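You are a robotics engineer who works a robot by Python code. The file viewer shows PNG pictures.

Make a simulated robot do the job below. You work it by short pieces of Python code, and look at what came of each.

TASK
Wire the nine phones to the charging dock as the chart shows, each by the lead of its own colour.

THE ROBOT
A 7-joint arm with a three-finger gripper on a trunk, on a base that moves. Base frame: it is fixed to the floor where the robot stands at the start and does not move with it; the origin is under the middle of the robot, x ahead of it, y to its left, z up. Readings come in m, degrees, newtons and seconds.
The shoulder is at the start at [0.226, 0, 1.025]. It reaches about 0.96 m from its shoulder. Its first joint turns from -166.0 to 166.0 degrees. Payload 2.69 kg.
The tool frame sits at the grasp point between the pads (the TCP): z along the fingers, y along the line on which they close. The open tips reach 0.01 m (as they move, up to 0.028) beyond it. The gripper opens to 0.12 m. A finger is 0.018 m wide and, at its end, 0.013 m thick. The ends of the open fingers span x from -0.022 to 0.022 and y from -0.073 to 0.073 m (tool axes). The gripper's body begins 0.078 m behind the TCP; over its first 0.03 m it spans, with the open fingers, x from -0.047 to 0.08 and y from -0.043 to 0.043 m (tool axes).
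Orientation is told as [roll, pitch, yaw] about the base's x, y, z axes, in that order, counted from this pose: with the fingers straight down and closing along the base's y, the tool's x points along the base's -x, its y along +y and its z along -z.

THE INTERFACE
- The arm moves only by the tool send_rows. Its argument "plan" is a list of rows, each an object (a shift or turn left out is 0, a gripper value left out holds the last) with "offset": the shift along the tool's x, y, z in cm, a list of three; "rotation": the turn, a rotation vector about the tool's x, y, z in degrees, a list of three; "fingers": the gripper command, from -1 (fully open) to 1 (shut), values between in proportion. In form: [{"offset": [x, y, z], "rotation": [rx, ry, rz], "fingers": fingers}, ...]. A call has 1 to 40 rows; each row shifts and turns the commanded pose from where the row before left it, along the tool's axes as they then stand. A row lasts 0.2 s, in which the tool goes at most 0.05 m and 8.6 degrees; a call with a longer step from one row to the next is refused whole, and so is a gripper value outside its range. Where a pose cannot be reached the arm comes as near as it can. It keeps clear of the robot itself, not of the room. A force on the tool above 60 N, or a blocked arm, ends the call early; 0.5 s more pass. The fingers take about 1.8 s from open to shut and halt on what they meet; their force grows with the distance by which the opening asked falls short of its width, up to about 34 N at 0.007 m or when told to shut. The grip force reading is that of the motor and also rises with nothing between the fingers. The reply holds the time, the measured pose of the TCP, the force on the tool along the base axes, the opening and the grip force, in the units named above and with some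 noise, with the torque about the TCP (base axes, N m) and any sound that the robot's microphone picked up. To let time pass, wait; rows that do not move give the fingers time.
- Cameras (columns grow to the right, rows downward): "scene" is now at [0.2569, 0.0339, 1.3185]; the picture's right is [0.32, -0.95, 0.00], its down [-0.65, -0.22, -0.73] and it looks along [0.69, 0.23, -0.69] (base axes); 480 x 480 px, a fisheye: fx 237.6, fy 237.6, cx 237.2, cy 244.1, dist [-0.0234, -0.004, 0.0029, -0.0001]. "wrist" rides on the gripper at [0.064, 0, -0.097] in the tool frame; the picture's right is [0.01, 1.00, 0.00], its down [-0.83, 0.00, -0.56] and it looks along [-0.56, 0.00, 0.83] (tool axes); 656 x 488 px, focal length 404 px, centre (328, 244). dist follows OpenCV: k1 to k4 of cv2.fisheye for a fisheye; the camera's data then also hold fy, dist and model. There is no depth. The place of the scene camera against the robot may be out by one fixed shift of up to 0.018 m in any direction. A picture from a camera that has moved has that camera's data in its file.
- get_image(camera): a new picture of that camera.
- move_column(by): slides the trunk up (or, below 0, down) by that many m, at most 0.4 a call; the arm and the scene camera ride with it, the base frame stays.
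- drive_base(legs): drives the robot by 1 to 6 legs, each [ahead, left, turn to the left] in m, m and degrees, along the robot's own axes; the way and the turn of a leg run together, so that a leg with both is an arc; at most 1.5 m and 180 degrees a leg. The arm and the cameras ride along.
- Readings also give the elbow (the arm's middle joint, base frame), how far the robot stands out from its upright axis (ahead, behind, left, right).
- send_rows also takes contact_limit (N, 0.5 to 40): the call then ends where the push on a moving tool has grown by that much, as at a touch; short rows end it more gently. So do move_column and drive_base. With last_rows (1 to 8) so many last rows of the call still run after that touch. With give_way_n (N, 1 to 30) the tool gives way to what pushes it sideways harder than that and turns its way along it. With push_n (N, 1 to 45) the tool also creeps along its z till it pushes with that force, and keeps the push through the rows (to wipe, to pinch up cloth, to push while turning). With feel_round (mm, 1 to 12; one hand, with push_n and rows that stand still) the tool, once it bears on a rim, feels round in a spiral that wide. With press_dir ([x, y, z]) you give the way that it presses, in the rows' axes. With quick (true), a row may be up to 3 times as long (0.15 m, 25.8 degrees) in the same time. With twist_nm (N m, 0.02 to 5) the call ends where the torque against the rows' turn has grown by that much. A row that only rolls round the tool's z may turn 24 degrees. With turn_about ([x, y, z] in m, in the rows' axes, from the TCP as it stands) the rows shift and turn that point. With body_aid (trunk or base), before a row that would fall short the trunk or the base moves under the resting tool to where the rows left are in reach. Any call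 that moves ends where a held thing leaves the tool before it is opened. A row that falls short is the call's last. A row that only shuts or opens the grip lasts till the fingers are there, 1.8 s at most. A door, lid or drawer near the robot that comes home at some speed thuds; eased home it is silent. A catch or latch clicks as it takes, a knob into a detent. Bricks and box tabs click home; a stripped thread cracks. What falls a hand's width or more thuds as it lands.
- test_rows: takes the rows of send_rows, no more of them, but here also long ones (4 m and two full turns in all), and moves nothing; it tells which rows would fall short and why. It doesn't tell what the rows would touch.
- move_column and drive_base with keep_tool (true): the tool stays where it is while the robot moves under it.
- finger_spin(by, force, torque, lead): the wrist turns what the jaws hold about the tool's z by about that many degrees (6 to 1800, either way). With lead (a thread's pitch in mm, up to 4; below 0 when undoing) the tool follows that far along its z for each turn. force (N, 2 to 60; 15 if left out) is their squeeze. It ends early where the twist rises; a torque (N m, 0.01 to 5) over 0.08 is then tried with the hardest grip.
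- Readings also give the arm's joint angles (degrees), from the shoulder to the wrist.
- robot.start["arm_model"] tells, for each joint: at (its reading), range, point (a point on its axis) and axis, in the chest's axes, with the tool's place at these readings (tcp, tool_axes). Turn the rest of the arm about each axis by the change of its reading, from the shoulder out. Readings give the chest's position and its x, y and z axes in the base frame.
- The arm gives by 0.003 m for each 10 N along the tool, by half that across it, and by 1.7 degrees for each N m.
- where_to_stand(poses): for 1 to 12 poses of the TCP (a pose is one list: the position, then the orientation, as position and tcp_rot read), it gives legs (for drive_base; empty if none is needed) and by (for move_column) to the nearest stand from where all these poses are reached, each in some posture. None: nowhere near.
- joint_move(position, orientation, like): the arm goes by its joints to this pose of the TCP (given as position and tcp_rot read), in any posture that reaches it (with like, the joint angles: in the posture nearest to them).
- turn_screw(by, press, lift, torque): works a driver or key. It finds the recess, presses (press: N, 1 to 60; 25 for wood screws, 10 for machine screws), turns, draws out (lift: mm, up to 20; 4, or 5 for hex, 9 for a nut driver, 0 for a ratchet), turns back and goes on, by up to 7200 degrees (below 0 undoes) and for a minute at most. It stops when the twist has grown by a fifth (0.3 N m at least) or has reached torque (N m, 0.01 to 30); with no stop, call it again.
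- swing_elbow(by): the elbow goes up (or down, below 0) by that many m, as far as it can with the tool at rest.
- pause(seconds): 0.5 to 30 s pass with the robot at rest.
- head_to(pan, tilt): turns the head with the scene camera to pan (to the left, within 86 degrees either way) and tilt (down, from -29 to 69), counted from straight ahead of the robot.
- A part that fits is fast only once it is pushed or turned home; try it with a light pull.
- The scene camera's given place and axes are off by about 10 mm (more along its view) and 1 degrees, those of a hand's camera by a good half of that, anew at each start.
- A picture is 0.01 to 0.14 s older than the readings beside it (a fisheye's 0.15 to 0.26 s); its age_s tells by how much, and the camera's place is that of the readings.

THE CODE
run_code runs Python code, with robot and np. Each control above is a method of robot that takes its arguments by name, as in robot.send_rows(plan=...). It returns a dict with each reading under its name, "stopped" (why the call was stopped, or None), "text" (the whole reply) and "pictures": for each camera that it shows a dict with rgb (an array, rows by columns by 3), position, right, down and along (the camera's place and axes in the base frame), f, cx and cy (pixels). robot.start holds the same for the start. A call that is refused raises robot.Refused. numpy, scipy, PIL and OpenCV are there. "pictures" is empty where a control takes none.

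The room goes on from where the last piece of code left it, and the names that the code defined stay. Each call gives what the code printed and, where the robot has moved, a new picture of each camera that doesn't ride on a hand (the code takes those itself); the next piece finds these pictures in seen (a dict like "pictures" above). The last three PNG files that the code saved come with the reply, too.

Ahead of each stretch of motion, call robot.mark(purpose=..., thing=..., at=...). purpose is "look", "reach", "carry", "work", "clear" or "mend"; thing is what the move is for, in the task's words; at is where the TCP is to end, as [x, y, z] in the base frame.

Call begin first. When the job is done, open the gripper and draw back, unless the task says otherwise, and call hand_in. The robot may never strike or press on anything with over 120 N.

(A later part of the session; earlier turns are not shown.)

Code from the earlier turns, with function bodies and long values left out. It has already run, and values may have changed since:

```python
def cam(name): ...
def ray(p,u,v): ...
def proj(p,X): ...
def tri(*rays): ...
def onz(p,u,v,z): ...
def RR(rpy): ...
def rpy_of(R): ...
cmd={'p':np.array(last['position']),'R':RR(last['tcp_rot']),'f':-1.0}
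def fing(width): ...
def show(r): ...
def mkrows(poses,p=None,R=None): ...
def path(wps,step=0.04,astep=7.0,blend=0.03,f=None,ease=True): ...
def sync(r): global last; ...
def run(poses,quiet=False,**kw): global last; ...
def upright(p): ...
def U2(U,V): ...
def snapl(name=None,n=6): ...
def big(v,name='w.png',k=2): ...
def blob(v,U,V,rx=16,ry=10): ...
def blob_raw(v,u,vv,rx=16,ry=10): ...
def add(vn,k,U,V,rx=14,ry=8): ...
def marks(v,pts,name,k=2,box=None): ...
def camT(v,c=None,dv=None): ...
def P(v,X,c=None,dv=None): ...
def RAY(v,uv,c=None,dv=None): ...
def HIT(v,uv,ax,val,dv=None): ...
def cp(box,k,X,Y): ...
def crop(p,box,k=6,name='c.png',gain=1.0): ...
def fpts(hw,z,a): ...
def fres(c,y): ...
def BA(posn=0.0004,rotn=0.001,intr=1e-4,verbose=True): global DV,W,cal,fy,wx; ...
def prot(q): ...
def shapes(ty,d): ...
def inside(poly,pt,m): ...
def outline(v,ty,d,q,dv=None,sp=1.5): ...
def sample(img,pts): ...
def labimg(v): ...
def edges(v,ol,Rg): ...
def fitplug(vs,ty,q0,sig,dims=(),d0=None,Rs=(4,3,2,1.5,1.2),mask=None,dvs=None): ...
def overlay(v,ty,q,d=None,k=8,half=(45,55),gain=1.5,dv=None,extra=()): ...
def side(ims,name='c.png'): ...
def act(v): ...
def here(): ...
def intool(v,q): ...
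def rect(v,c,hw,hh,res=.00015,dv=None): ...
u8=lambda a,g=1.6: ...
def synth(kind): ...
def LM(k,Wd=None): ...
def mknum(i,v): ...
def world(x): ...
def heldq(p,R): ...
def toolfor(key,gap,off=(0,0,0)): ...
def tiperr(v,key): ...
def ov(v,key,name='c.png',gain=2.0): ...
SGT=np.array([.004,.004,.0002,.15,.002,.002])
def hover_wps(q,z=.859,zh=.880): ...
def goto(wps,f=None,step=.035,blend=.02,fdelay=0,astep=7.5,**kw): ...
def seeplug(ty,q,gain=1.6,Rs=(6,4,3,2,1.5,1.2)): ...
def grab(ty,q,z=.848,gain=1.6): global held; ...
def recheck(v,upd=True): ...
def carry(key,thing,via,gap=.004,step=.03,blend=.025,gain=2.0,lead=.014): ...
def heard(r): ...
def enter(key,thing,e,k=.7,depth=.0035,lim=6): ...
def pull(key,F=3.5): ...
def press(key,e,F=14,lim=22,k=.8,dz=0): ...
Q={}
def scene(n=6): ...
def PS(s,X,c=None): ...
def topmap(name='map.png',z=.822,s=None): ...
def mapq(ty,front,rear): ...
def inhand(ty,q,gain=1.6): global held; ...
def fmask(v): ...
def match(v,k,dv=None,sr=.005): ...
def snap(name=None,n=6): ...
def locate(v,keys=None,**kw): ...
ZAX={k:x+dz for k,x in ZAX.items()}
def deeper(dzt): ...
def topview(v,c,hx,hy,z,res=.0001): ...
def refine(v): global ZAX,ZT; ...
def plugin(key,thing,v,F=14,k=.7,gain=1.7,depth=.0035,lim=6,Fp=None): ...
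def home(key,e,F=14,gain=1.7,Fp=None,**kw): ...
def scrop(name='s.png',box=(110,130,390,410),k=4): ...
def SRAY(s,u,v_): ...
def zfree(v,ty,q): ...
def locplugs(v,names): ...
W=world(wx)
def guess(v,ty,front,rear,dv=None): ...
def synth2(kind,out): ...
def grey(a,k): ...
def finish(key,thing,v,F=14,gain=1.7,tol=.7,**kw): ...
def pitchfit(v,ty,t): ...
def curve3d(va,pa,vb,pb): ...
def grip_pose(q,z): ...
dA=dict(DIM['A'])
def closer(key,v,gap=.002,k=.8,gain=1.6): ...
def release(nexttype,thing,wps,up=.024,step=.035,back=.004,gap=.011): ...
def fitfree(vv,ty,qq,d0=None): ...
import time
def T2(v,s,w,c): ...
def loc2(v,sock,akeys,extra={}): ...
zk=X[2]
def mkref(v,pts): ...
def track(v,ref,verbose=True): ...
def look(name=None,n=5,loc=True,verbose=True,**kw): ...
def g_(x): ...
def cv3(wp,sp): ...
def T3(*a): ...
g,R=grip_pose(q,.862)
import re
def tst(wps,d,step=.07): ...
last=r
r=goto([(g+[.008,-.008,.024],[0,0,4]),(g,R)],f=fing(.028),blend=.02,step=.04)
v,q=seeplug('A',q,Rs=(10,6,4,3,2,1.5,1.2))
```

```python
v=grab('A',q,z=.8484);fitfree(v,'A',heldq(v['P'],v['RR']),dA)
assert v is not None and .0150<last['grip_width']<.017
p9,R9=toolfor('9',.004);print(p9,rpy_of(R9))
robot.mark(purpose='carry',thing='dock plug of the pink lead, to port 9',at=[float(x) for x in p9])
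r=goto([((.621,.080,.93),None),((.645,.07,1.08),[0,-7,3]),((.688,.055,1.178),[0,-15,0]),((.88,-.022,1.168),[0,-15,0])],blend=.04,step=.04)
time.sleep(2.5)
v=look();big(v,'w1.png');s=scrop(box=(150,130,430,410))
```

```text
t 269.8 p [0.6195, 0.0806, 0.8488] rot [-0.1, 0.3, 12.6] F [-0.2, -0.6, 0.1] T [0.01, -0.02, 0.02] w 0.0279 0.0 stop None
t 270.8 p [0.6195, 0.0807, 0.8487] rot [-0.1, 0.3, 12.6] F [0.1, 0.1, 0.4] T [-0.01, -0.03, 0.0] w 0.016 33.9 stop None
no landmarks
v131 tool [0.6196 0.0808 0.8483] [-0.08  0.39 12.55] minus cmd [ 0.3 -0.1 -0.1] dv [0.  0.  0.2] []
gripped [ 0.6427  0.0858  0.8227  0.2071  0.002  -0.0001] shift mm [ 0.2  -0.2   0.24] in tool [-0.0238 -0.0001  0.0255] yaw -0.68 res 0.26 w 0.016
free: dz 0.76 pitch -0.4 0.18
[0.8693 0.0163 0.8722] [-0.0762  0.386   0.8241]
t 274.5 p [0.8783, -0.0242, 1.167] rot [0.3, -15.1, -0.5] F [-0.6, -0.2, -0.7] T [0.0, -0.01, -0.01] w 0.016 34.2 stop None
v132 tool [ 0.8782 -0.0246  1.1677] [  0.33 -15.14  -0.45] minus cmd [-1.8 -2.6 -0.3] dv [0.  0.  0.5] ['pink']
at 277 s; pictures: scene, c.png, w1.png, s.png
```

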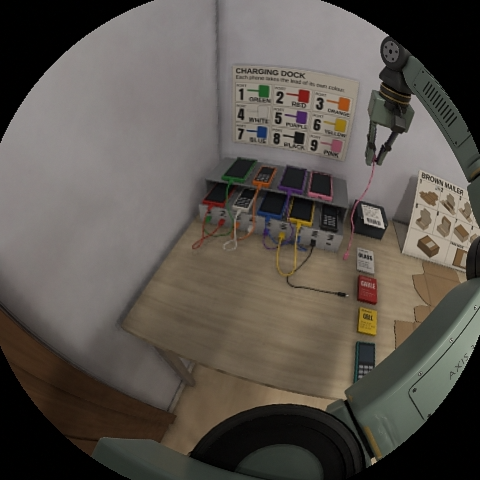

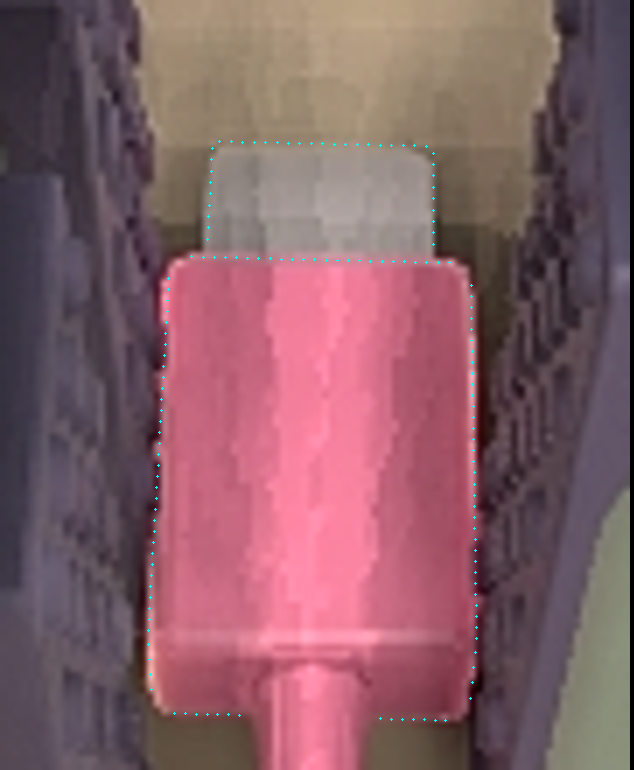

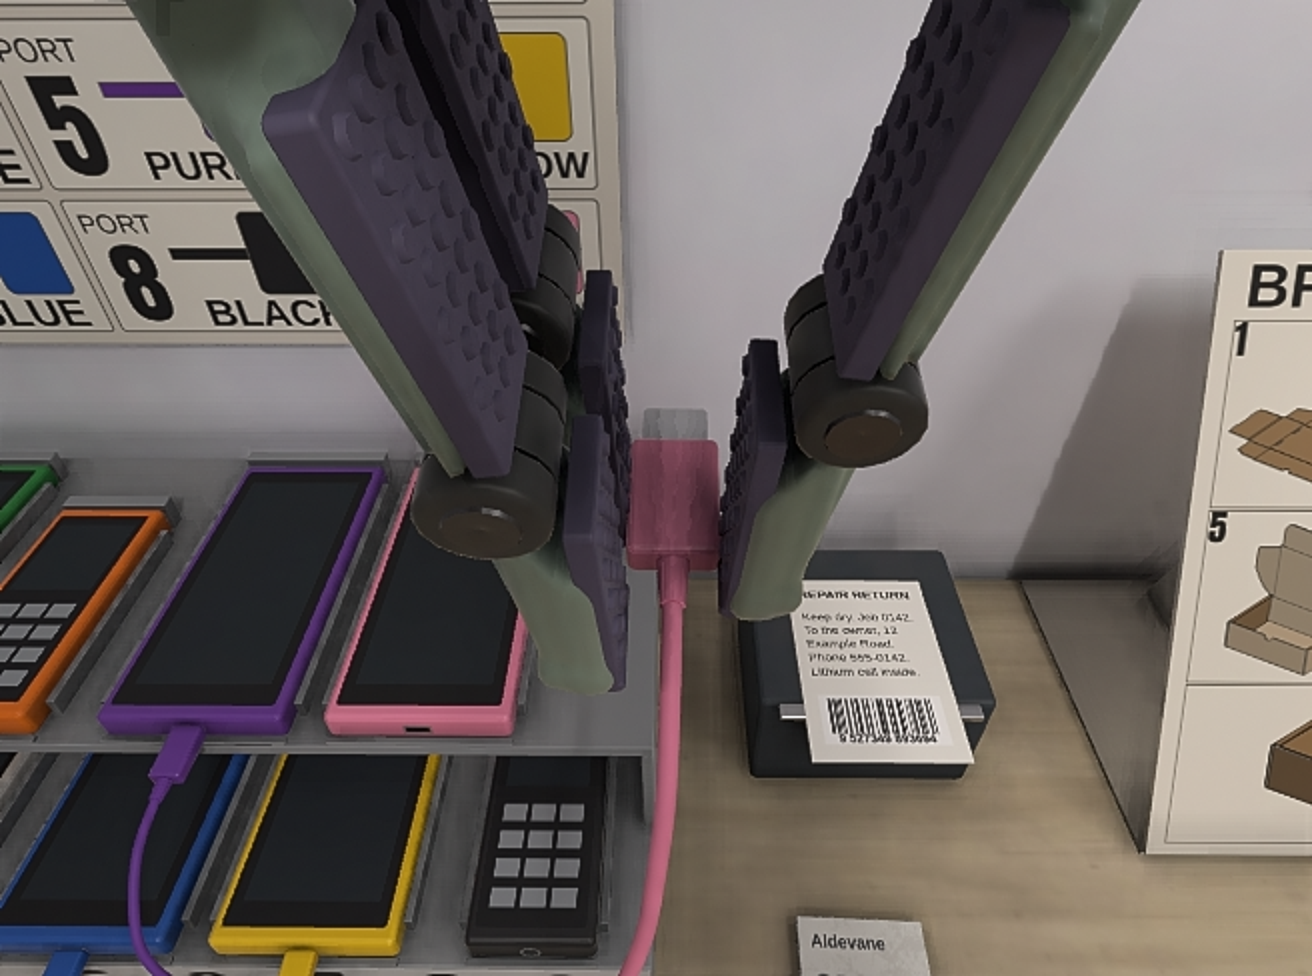

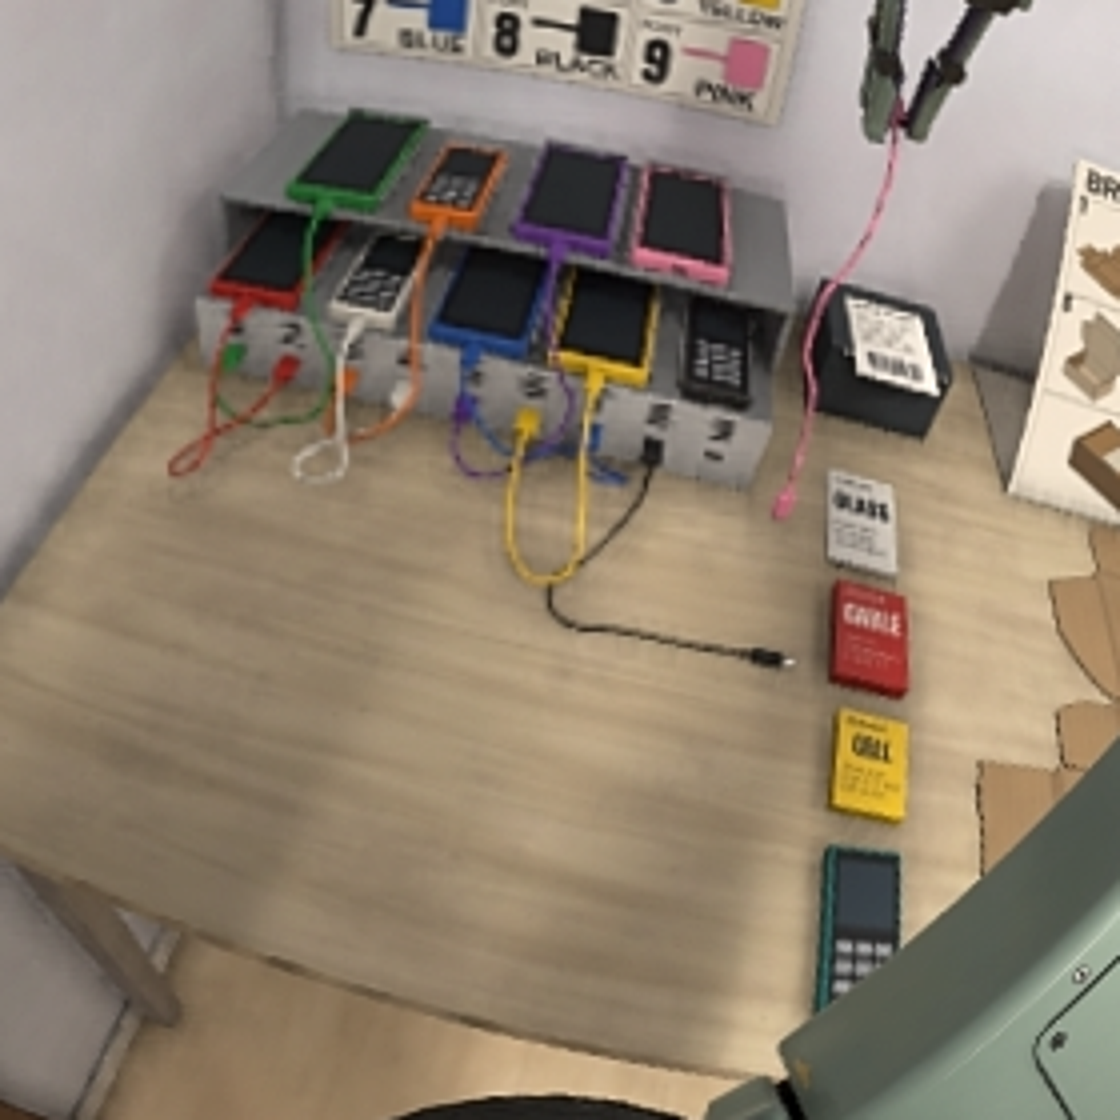

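```python
o,d=SRAY(s,150+781/4,130+519/4)
for x in(.84,.85,.86,.87): print((o+d*(x-o[0])/d[0]).round(4))
```

```text
[ 0.84   -0.0329  0.8614]
[ 0.85   -0.0361  0.8521]
[ 0.86   -0.0392  0.8429]
[ 0.87   -0.0423  0.8336]
at 277 s; pictures: none, as the robot has not moved
```

```python
v=carry('9','dock plug of the pink lead, to port 9',[((.897,-.025,1.130),[0,-14,0]),((.835,-.028,1.05),[0,-5,0]),((.795,-.022,.955),R9),((.825,.008,.890),R9)],gap=.005,step=.03,blend=.035,lead=.018)
topmap()
```

```text
t 279.8 p [0.8685, 0.0172, 0.8744] rot [-0.1, 0.3, 0.8] F [0.6, -0.1, 1.0] T [0.01, 0.02, 0.02] w 0.016 33.7 stop None
v133 tool [0.8673 0.0167 0.8731] [0.02 0.21 0.76] minus cmd [-0.9  0.4  0.8] dv [ 0.   0.  -1.3] ['9']
tip - socket mm [-5.87  0.42  0.94] plug ypr [ 0.07 -0.17  0.1 ]
in-hand shift mm [ 0.06 -0.2   0.02] yaw -0.54 res 0.21
at 280 s; pictures: scene, w1.png, c.png, map.png
```

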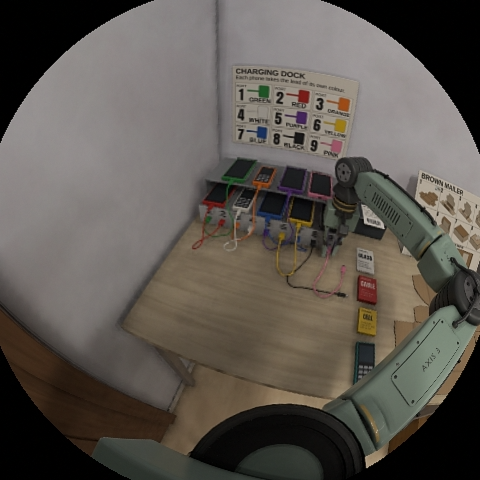

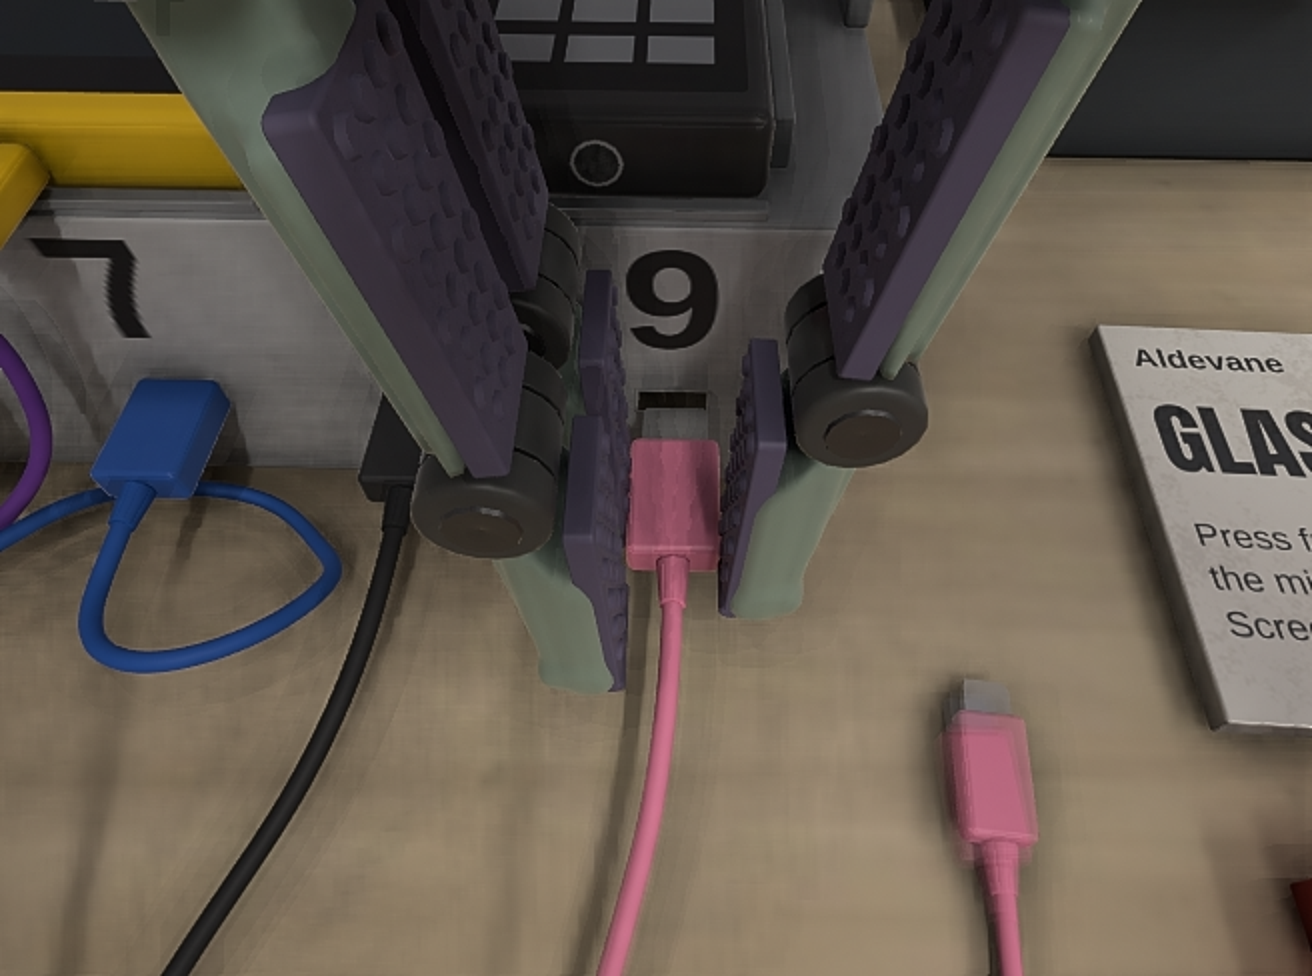

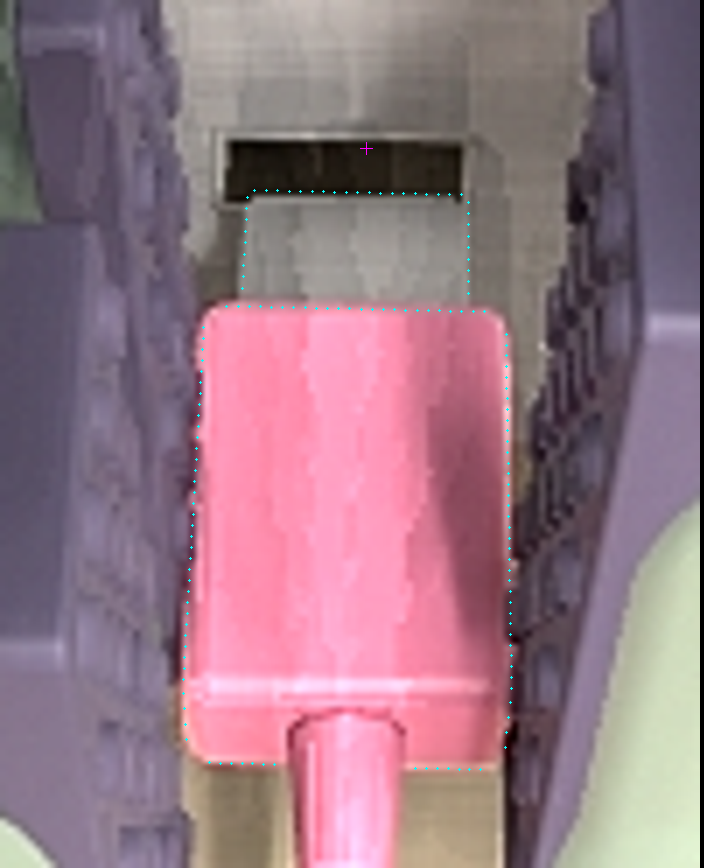

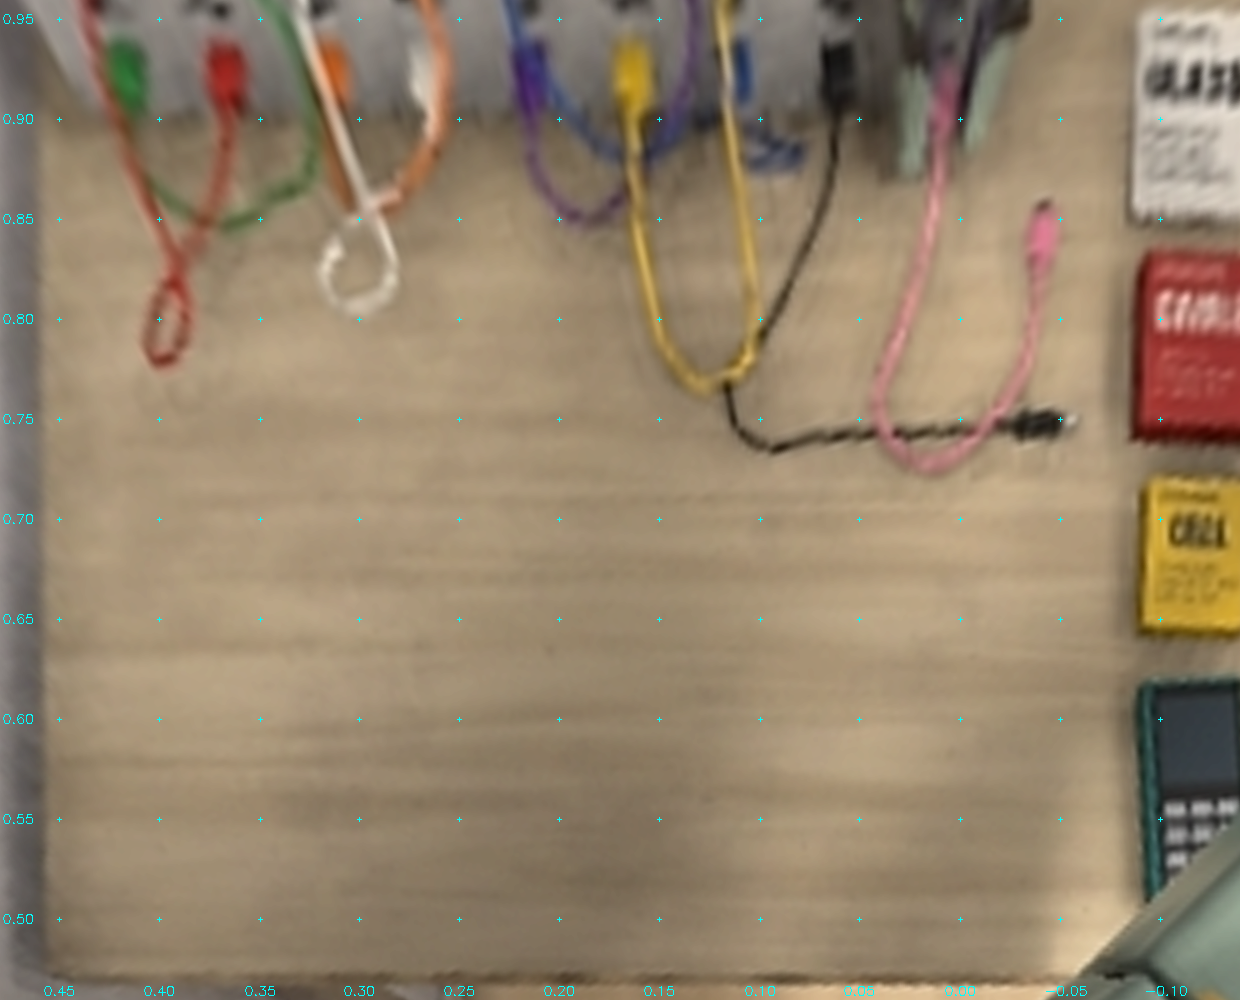

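```python
v=look()
so={}
for k in ['9','n9','n7','black']:
    uv,sc=match(v,k,np.zeros(6),.005);print(k,uv,round(sc,2),P(v,LM(k),dv=np.zeros(6)))
    if sc>.7: so[k]=uv
print(U2(596,162))
so['black']=np.array(U2(596.5,162.5))
loc2(v,so,['7']);tiperr(v,'9');ov(v,'9',gain=1.6);big(v,'w1.png')
```

```text
v134 tool [0.8673 0.0167 0.8736] [0.01 0.21 0.75] minus cmd [-0.  -0.   0.5] dv [ 0.   0.  -0.8] ['9']
9 [319.6952 287.0954] 0.93 [316.883  288.6687]
n9 [318.2751 336.3428] 0.91 [315.5203 337.1856]
n7 [596.7819 341.927 ] 0.84 [590.4613 341.8875]
black [357.7652 405.9033] 0.8 [354.7888 405.7956]
(357.75, 406.75)
  7 [-0.41  2.64 -0.01] 0.12
dv [ 1.59 -0.72 -1.28 -2.11 -0.67  0.66] res [[-0.5, 0.4], [-0.3, 0.1], [0.2, -0.1], [0.6, -0.3], [-1.6, -0.3]]
tool [0.869  0.0158 0.8731]
tip - socket mm [-4.2  -0.54  1.01] plug ypr [ 0.11 -0.21 -0.03]
at 280 s; pictures: c.png, w1.png
```

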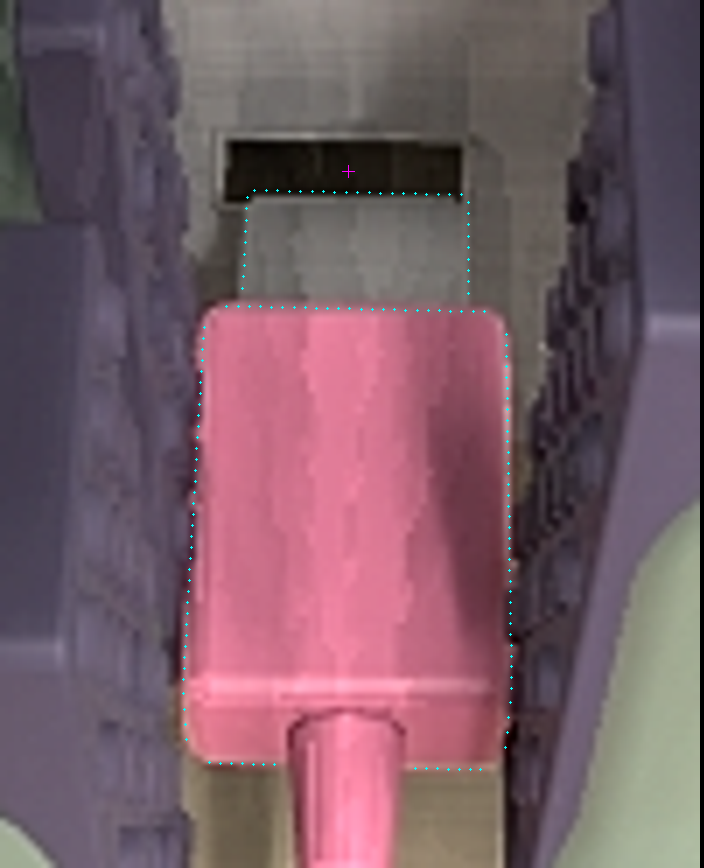

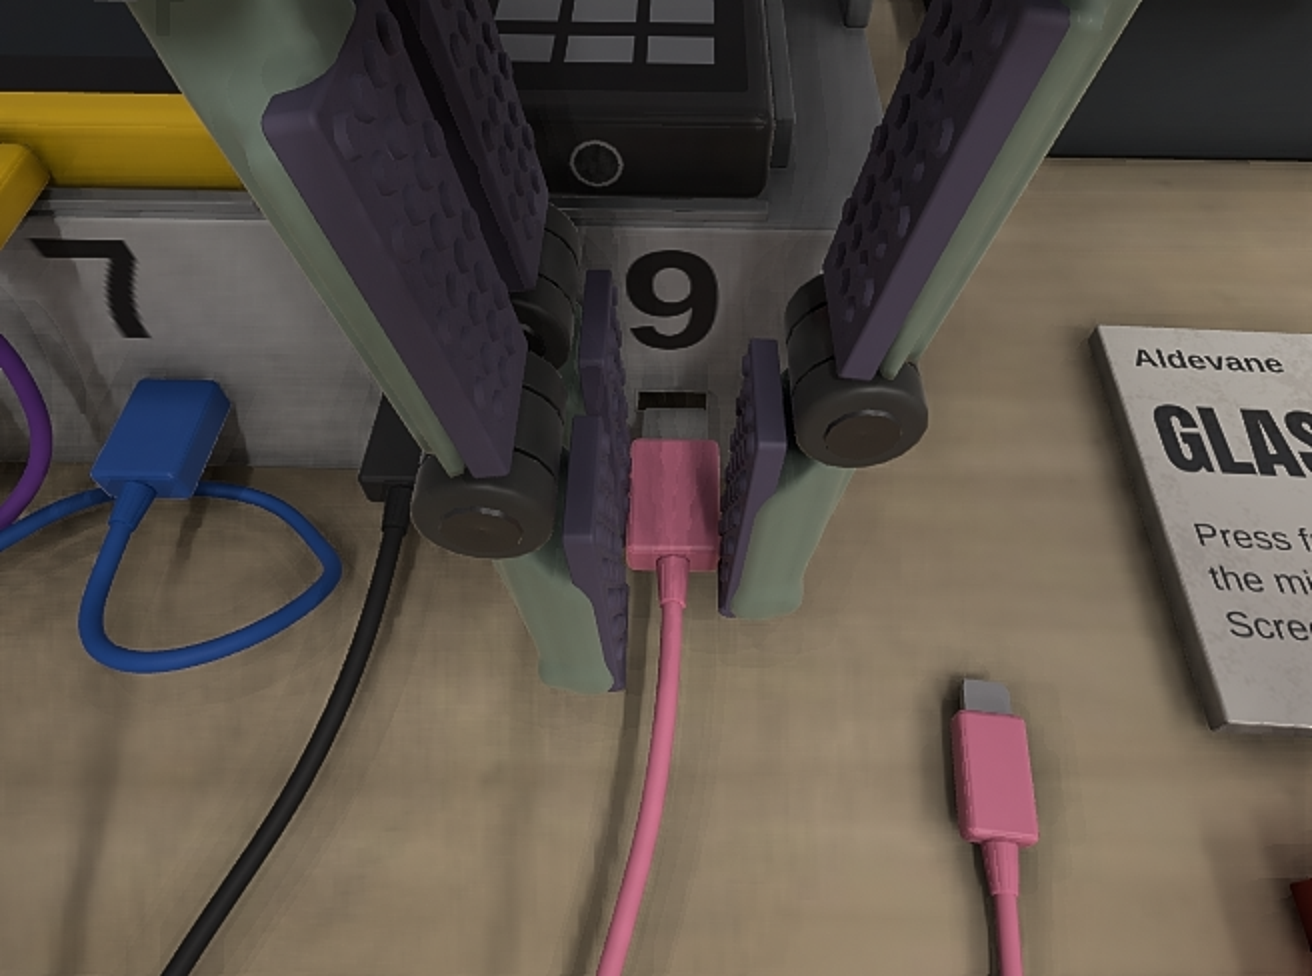

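```python
W['9'][1]+=.0002
def mkref(v,pts):
    return dict(v=v,X=np.array([HIT(v,U2(p[0],p[1]),2,p[2],v['dv']) if len(p)==3 else HIT(v,U2(p[0],p[1]),0,p[3],v['dv']) for p in pts]))
REF=mkref(v,[(563,30,zk),(643,30,zk),(714,62,zk),(596,146,None,.909),(596,180,None,.909),(660,258,None,.9056),(690,340,None,.9056),(655,300,None,.9056),(132,243,None,.9054),(143,334,None,.9054),(36,242,None,.9054),
 (142,382,.8504),(217,384,.8504),(96,478,.8504),(1100,328,.826),(1150,358,.826),(1200,430,.826),(1215,540,.826),(1250,625,.826),(1226,722,.826)])
v=closer('9',v,gap=.002,k=.85);e=tiperr(v,'9')
if max(abs(e[1]),abs(e[2]))<.9: v,e=plugin('9','dock plug of the pink lead, into port 9',v,F=14,k=.65,depth=.004,gain=1.6)
big(v,'w1.png');topmap()
```

```text
tip - socket mm [-4.2  -0.74  1.01] plug ypr [ 0.11 -0.21 -0.03]
t 281.0 p [0.8703, 0.0167, 0.8732] rot [-0.1, 0.3, 0.8] F [0.0, 0.4, 0.5] T [-0.01, -0.02, -0.04] w 0.016 33.6 stop None
track dv [ 0.36 -0.29 -0.06  0.95 -1.17 -0.05] n 20 res [0.1 0.1 0.2 0.1 0.1 0.  0.1 0.2 0.1 0.5 0.1 0.4 0.4 0.2 0.1 0.1 0.1 0.1 0.2 0.2]
v135 tool [0.8711 0.0164 0.8722] [-0.1   0.29  0.8 ] minus cmd [-0.1  0.  -0. ] dv [ 0.4 -0.3 -0.1] ['track', 't2']
tip - socket mm [-2.17 -0.08  0.04] plug ypr [ 0.12 -0.1  -0.02]
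tip - socket mm [-2.17 -0.08  0.04] plug ypr [ 0.12 -0.1  -0.02]
tip - socket mm [-2.17 -0.08  0.04] plug ypr [ 0.12 -0.1  -0.02]
t 282.5 p [0.8741, 0.0172, 0.8726] rot [-0.2, 0.5, 0.8] F [-1.1, 0.4, 0.8] T [-0.01, 0.01, 0.0] w 0.016 33.7 stop stopped in row 4: the force on the tool changed by as much as was asked; the commanded pose now lies on the row's line, as far along as the tool got
[]
track dv [ 1.8  -1.2   0.83 -1.42 -1.32 -0.18] n 19 res [0.1 0.3 0.1 0.  0.1 0.1 0.  0.1 0.1 0.5 0.3 0.3 0.9 0.2 0.  0.1 0.2 0.3 0.1]
v136 tool [0.8757 0.0165 0.8718] [-0.18  0.48  0.83] minus cmd [ 1.6 -0.7 -0.8] dv [ 1.8 -1.2  0.8] ['track', 't2']
tip - socket mm [ 2.36 -0.03 -0.49] plug ypr [ 0.15  0.1  -0.1 ]
t 283.9 p [0.8812, 0.0165, 0.8723] rot [-0.2, 1.2, 0.8] F [-16.2, -2.5, 2.8] T [-0.05, 0.32, -0.05] w 0.016 34.1 stop None
['heard: snap'] None
track dv [ 0.61 -0.47 -1.17  0.06 -0.6  -0.6 ] n 19 res [0.1 0.5 0.3 0.2 0.1 0.  0.2 0.4 0.1 0.4 0.1 0.7 2.8 0.2 0.1 0.2 0.2 0.1 0.2]
v137 tool [0.8825 0.0165 0.8721] [-0.19  1.18  0.77] minus cmd [-4.7  0.   0.3] dv [ 0.6 -0.5 -1.2] ['track', 't2']
tip - socket mm [ 8.87 -0.04 -0.55] plug ypr [ 0.09  0.79 -0.12]
t 284.8 p [0.8807, 0.0169, 0.8719] rot [-0.3, 0.0, 0.9] F [5.6, -0.1, 1.7] T [0.03, -0.15, 0.0] w 0.016 34.0 stop None
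[] [4.13, -0.26, 0.41]
track dv [ 1.32  0.1  -0.63 -0.83  0.54  0.13] n 19 res [0.2 0.3 0.1 0.3 0.1 0.2 0.4 0.3 0.2 0.3 0.2 0.4 2.1 0.3 0.2 0.2 0.4 0.2 0.2]
v138 tool [0.8819 0.0166 0.8715] [-0.25 -0.07  0.74] minus cmd [ 7.3  0.1 -0.6] dv [ 1.3  0.1 -0.6] ['track', 't2']
tip - socket mm [ 8.86 -0.01 -0.42] plug ypr [ 0.06 -0.46 -0.17]
HOME
at 285 s; pictures: scene, c.png, w1.png, map.png
```

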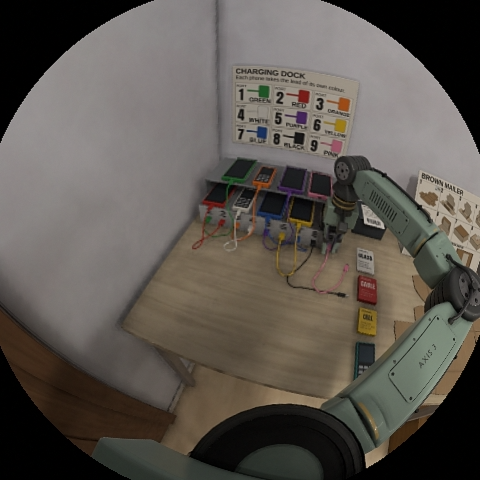

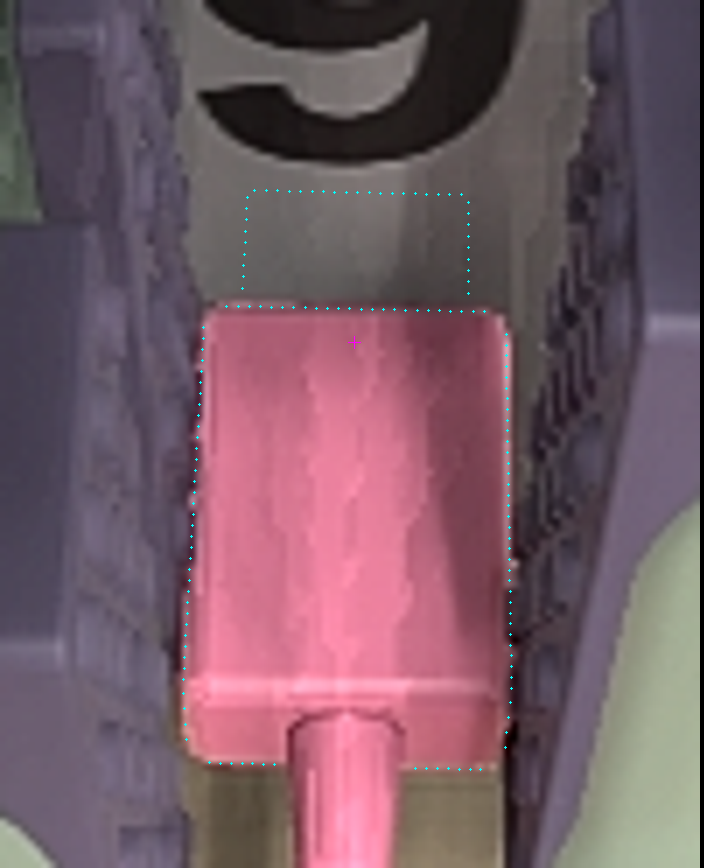

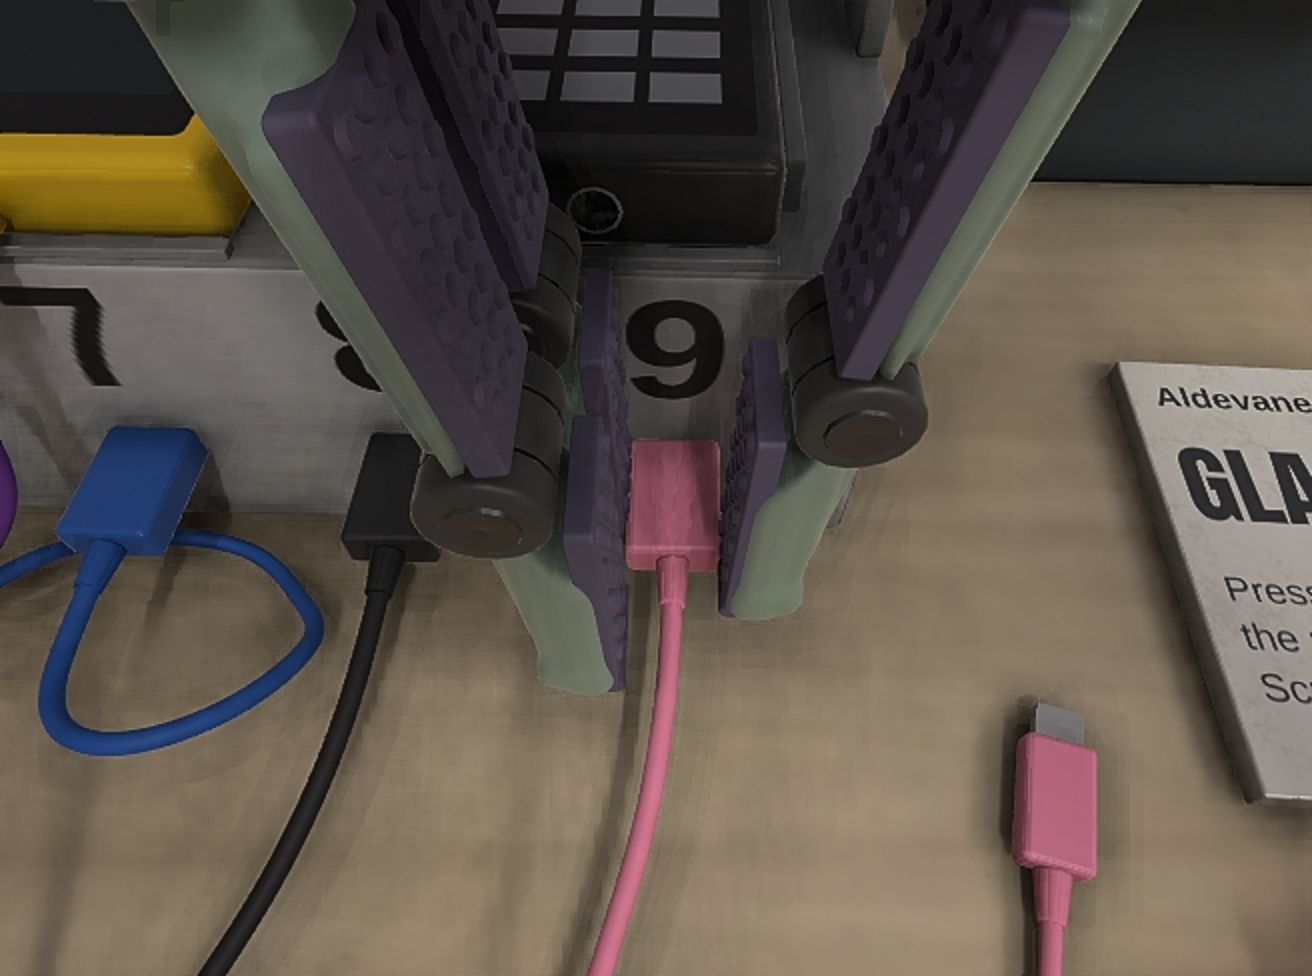

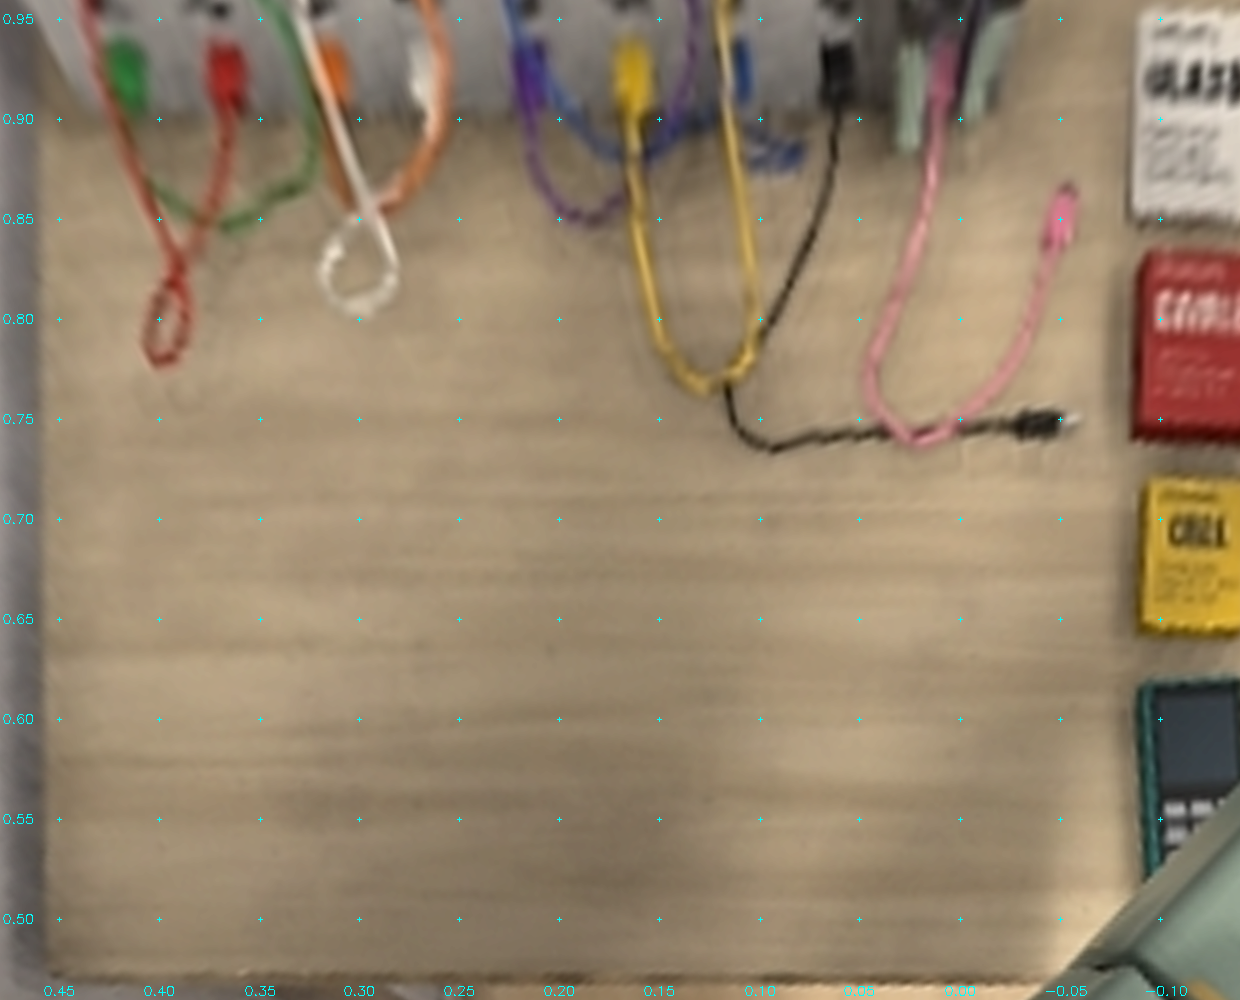

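```python
qc=guess(v,'C',(1058,738),(1056,866));qc,d,er=fitplug([v],'C',qc,SGT,dvs=[v['dv']],Rs=(6,4,3,2,1.5,1.2));print(qc,np.degrees(qc[3]),er);Q['pinkC']=qc
REF=None
qb=mapq('B',(1063,422),(1018,426));print(qb,np.degrees(qb[3]));qb[3]=np.radians(-84)
g,R=grip_pose(qb,.863);ax=np.array([np.cos(qb[3]),np.sin(qb[3]),0])
wps=release('B','pink lead',[((.82,-.005,.905),[0,0,-30]),(g+.012*ax+[.003,0,.022],[0,0,-80]),(g+.014*ax,R)])
robot.mark(purpose='reach',thing='barrel plug of the black lead',at=[float(x) for x in grip_pose(qb,.8484)[0]])
r=goto(wps,f=fing(.018),fdelay=3,blend=.025,step=.04)
v,qb=seeplug('B',qb,gain=2.0,Rs=(8,6,4,3,2,1.5,1.2));s=scrop(box=(150,130,430,410))
```

```text
[ 0.8607 -0.0529  0.8214 -0.2659 -0.001  -0.0004] -15.235213064540982 0.17778339593427803
[ 0.749  -0.0515  0.8221 -1.4821  0.      0.    ] -84.92039213998542
t 289.2 p [0.7451, -0.0413, 0.8647] rot [-0.3, 0.1, -83.8] F [-0.1, 0.0, 0.9] T [0.04, 0.01, 0.03] w 0.0178 0.2 stop None
no landmarks
v139 tool [ 0.7464 -0.0417  0.8631] [ -0.46   0.08 -83.86] minus cmd [-1.6  0.   0.1] dv [ 0.   0.  -0.2] []
plug [ 0.7494 -0.0502  0.8219 -1.5432  0.0002  0.0008] yaw -88.4 res 0.23 moved [ 0.4  1.3 -0.2]
at 289 s; pictures: scene, w1.png, c.png, s.png
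```

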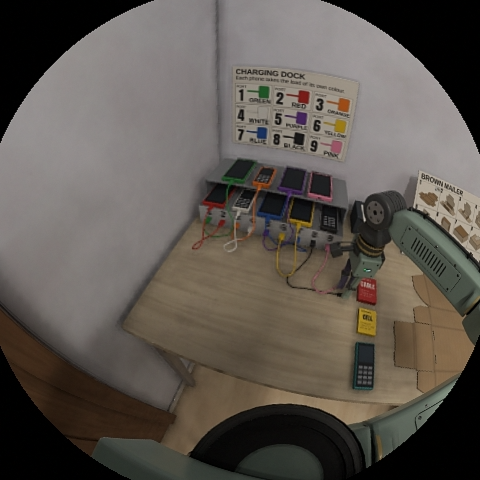

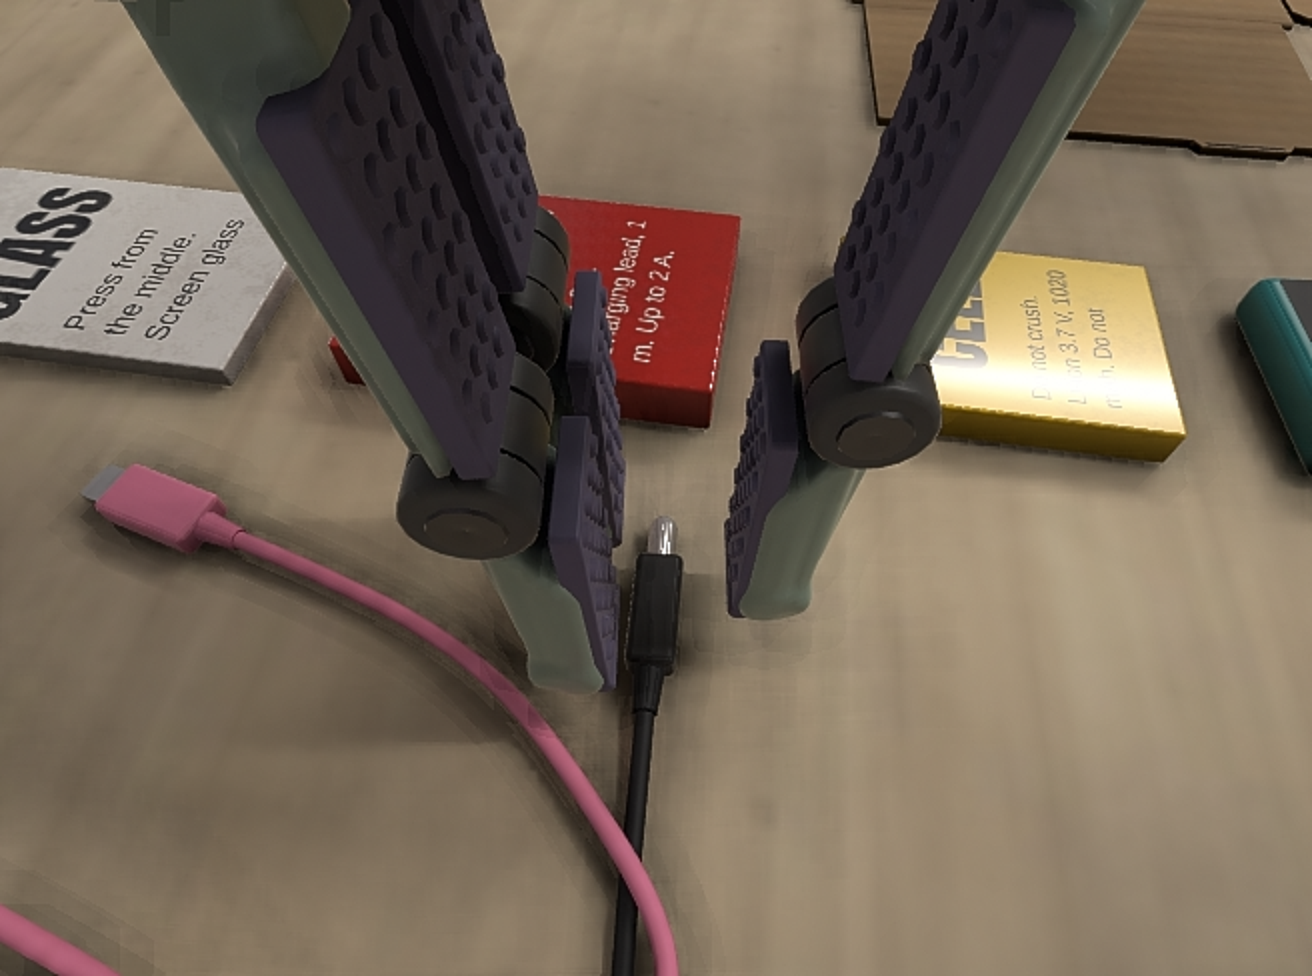

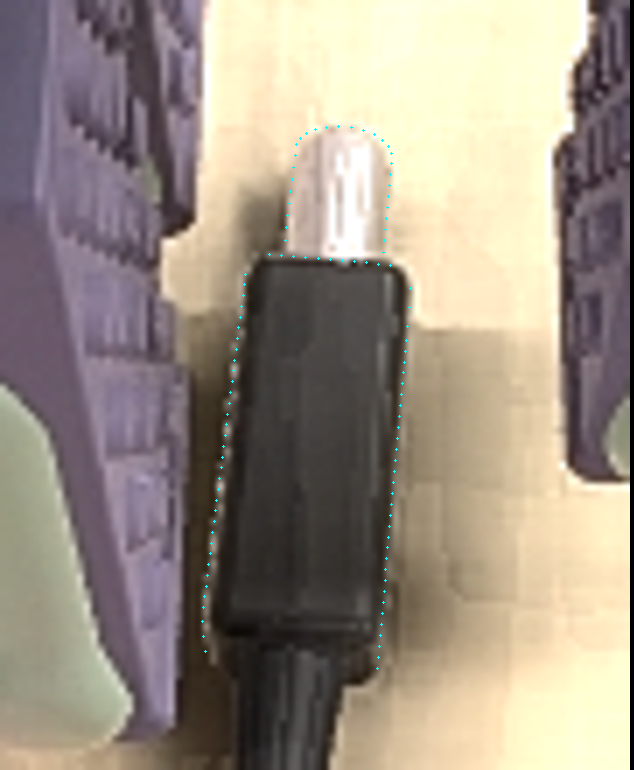

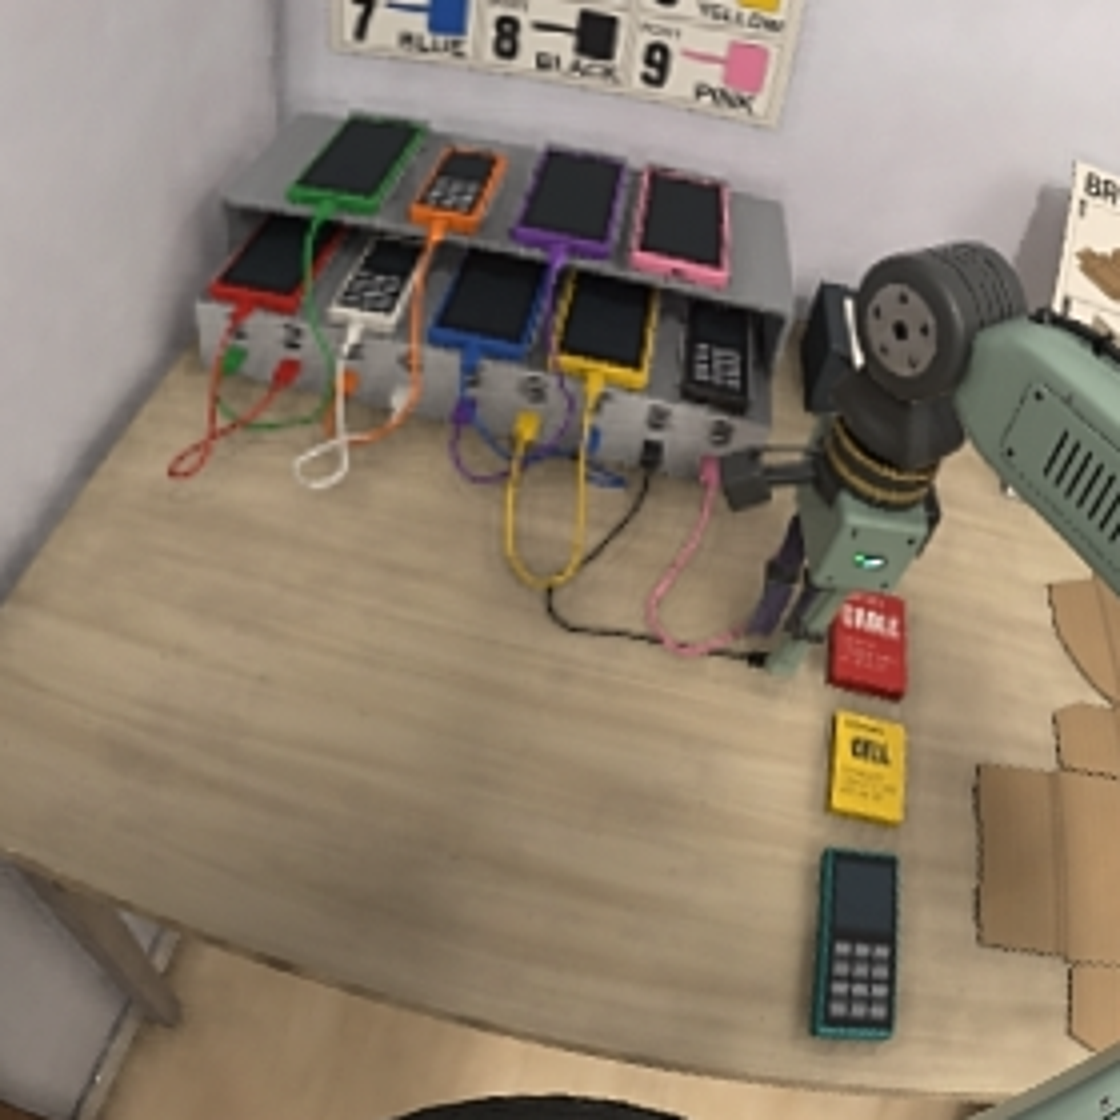

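```python
print([HIT(v,U2(*u),2,.828,v['dv']).round(4) for u in[(440,640),(520,710),(580,790),(630,865)]])
qb[2]=ZAX['B'];g,R=grip_pose(qb,.8484);ax=np.array([np.cos(qb[3]),np.sin(qb[3]),0]);print(g)
r=run(path([(g+.019*ax+[0,0,.0095],R),(g+.018*ax+[0,0,.002],R),(g+[0,0,.0012],R),(g,R)],step=.005,blend=.003),contact_limit=4)
if r['stopped']: big(look(),'w1.png')
else:
    run([(g,R,1.0)]);v=inhand('B',qb,2.0);fitfree(v,'B',heldq(v['P'],v['RR']));topmap()
```

```text
[array([ 0.7849, -0.0267,  0.828 ]), array([ 0.7685, -0.0164,  0.828 ]), array([ 0.7564, -0.0051,  0.828 ]), array([0.7471, 0.0045, 0.828 ])]
[ 0.7487 -0.0264  0.8484]
t 291.2 p [0.7486, -0.0249, 0.8496] rot [0.0, 0.1, -88.1] F [-0.1, -0.6, 0.8] T [0.05, -0.01, 0.04] w 0.0178 0.0 stop None
t 292.2 p [0.7485, -0.0249, 0.8496] rot [0.0, 0.1, -88.1] F [0.6, 0.2, 0.2] T [0.0, -0.02, 0.02] w 0.0091 33.5 stop None
no landmarks
v140 tool [ 0.7467 -0.0263  0.8488] [  0.01   0.1  -88.31] minus cmd [-2.   0.1  0.4] dv [ 0.   0.  -0.5] []
gripped [ 0.7472 -0.0502  0.8221 -1.5412  0.0008  0.0009] shift mm [-2.24  0.01 -0.03] in tool [-0.0239 -0.0003  0.0267] yaw 0.01 res 0.33 w 0.0091
free: dz -3.43 pitch 3.2 0.19
at 292 s; pictures: scene, w1.png, c.png, map.png
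```

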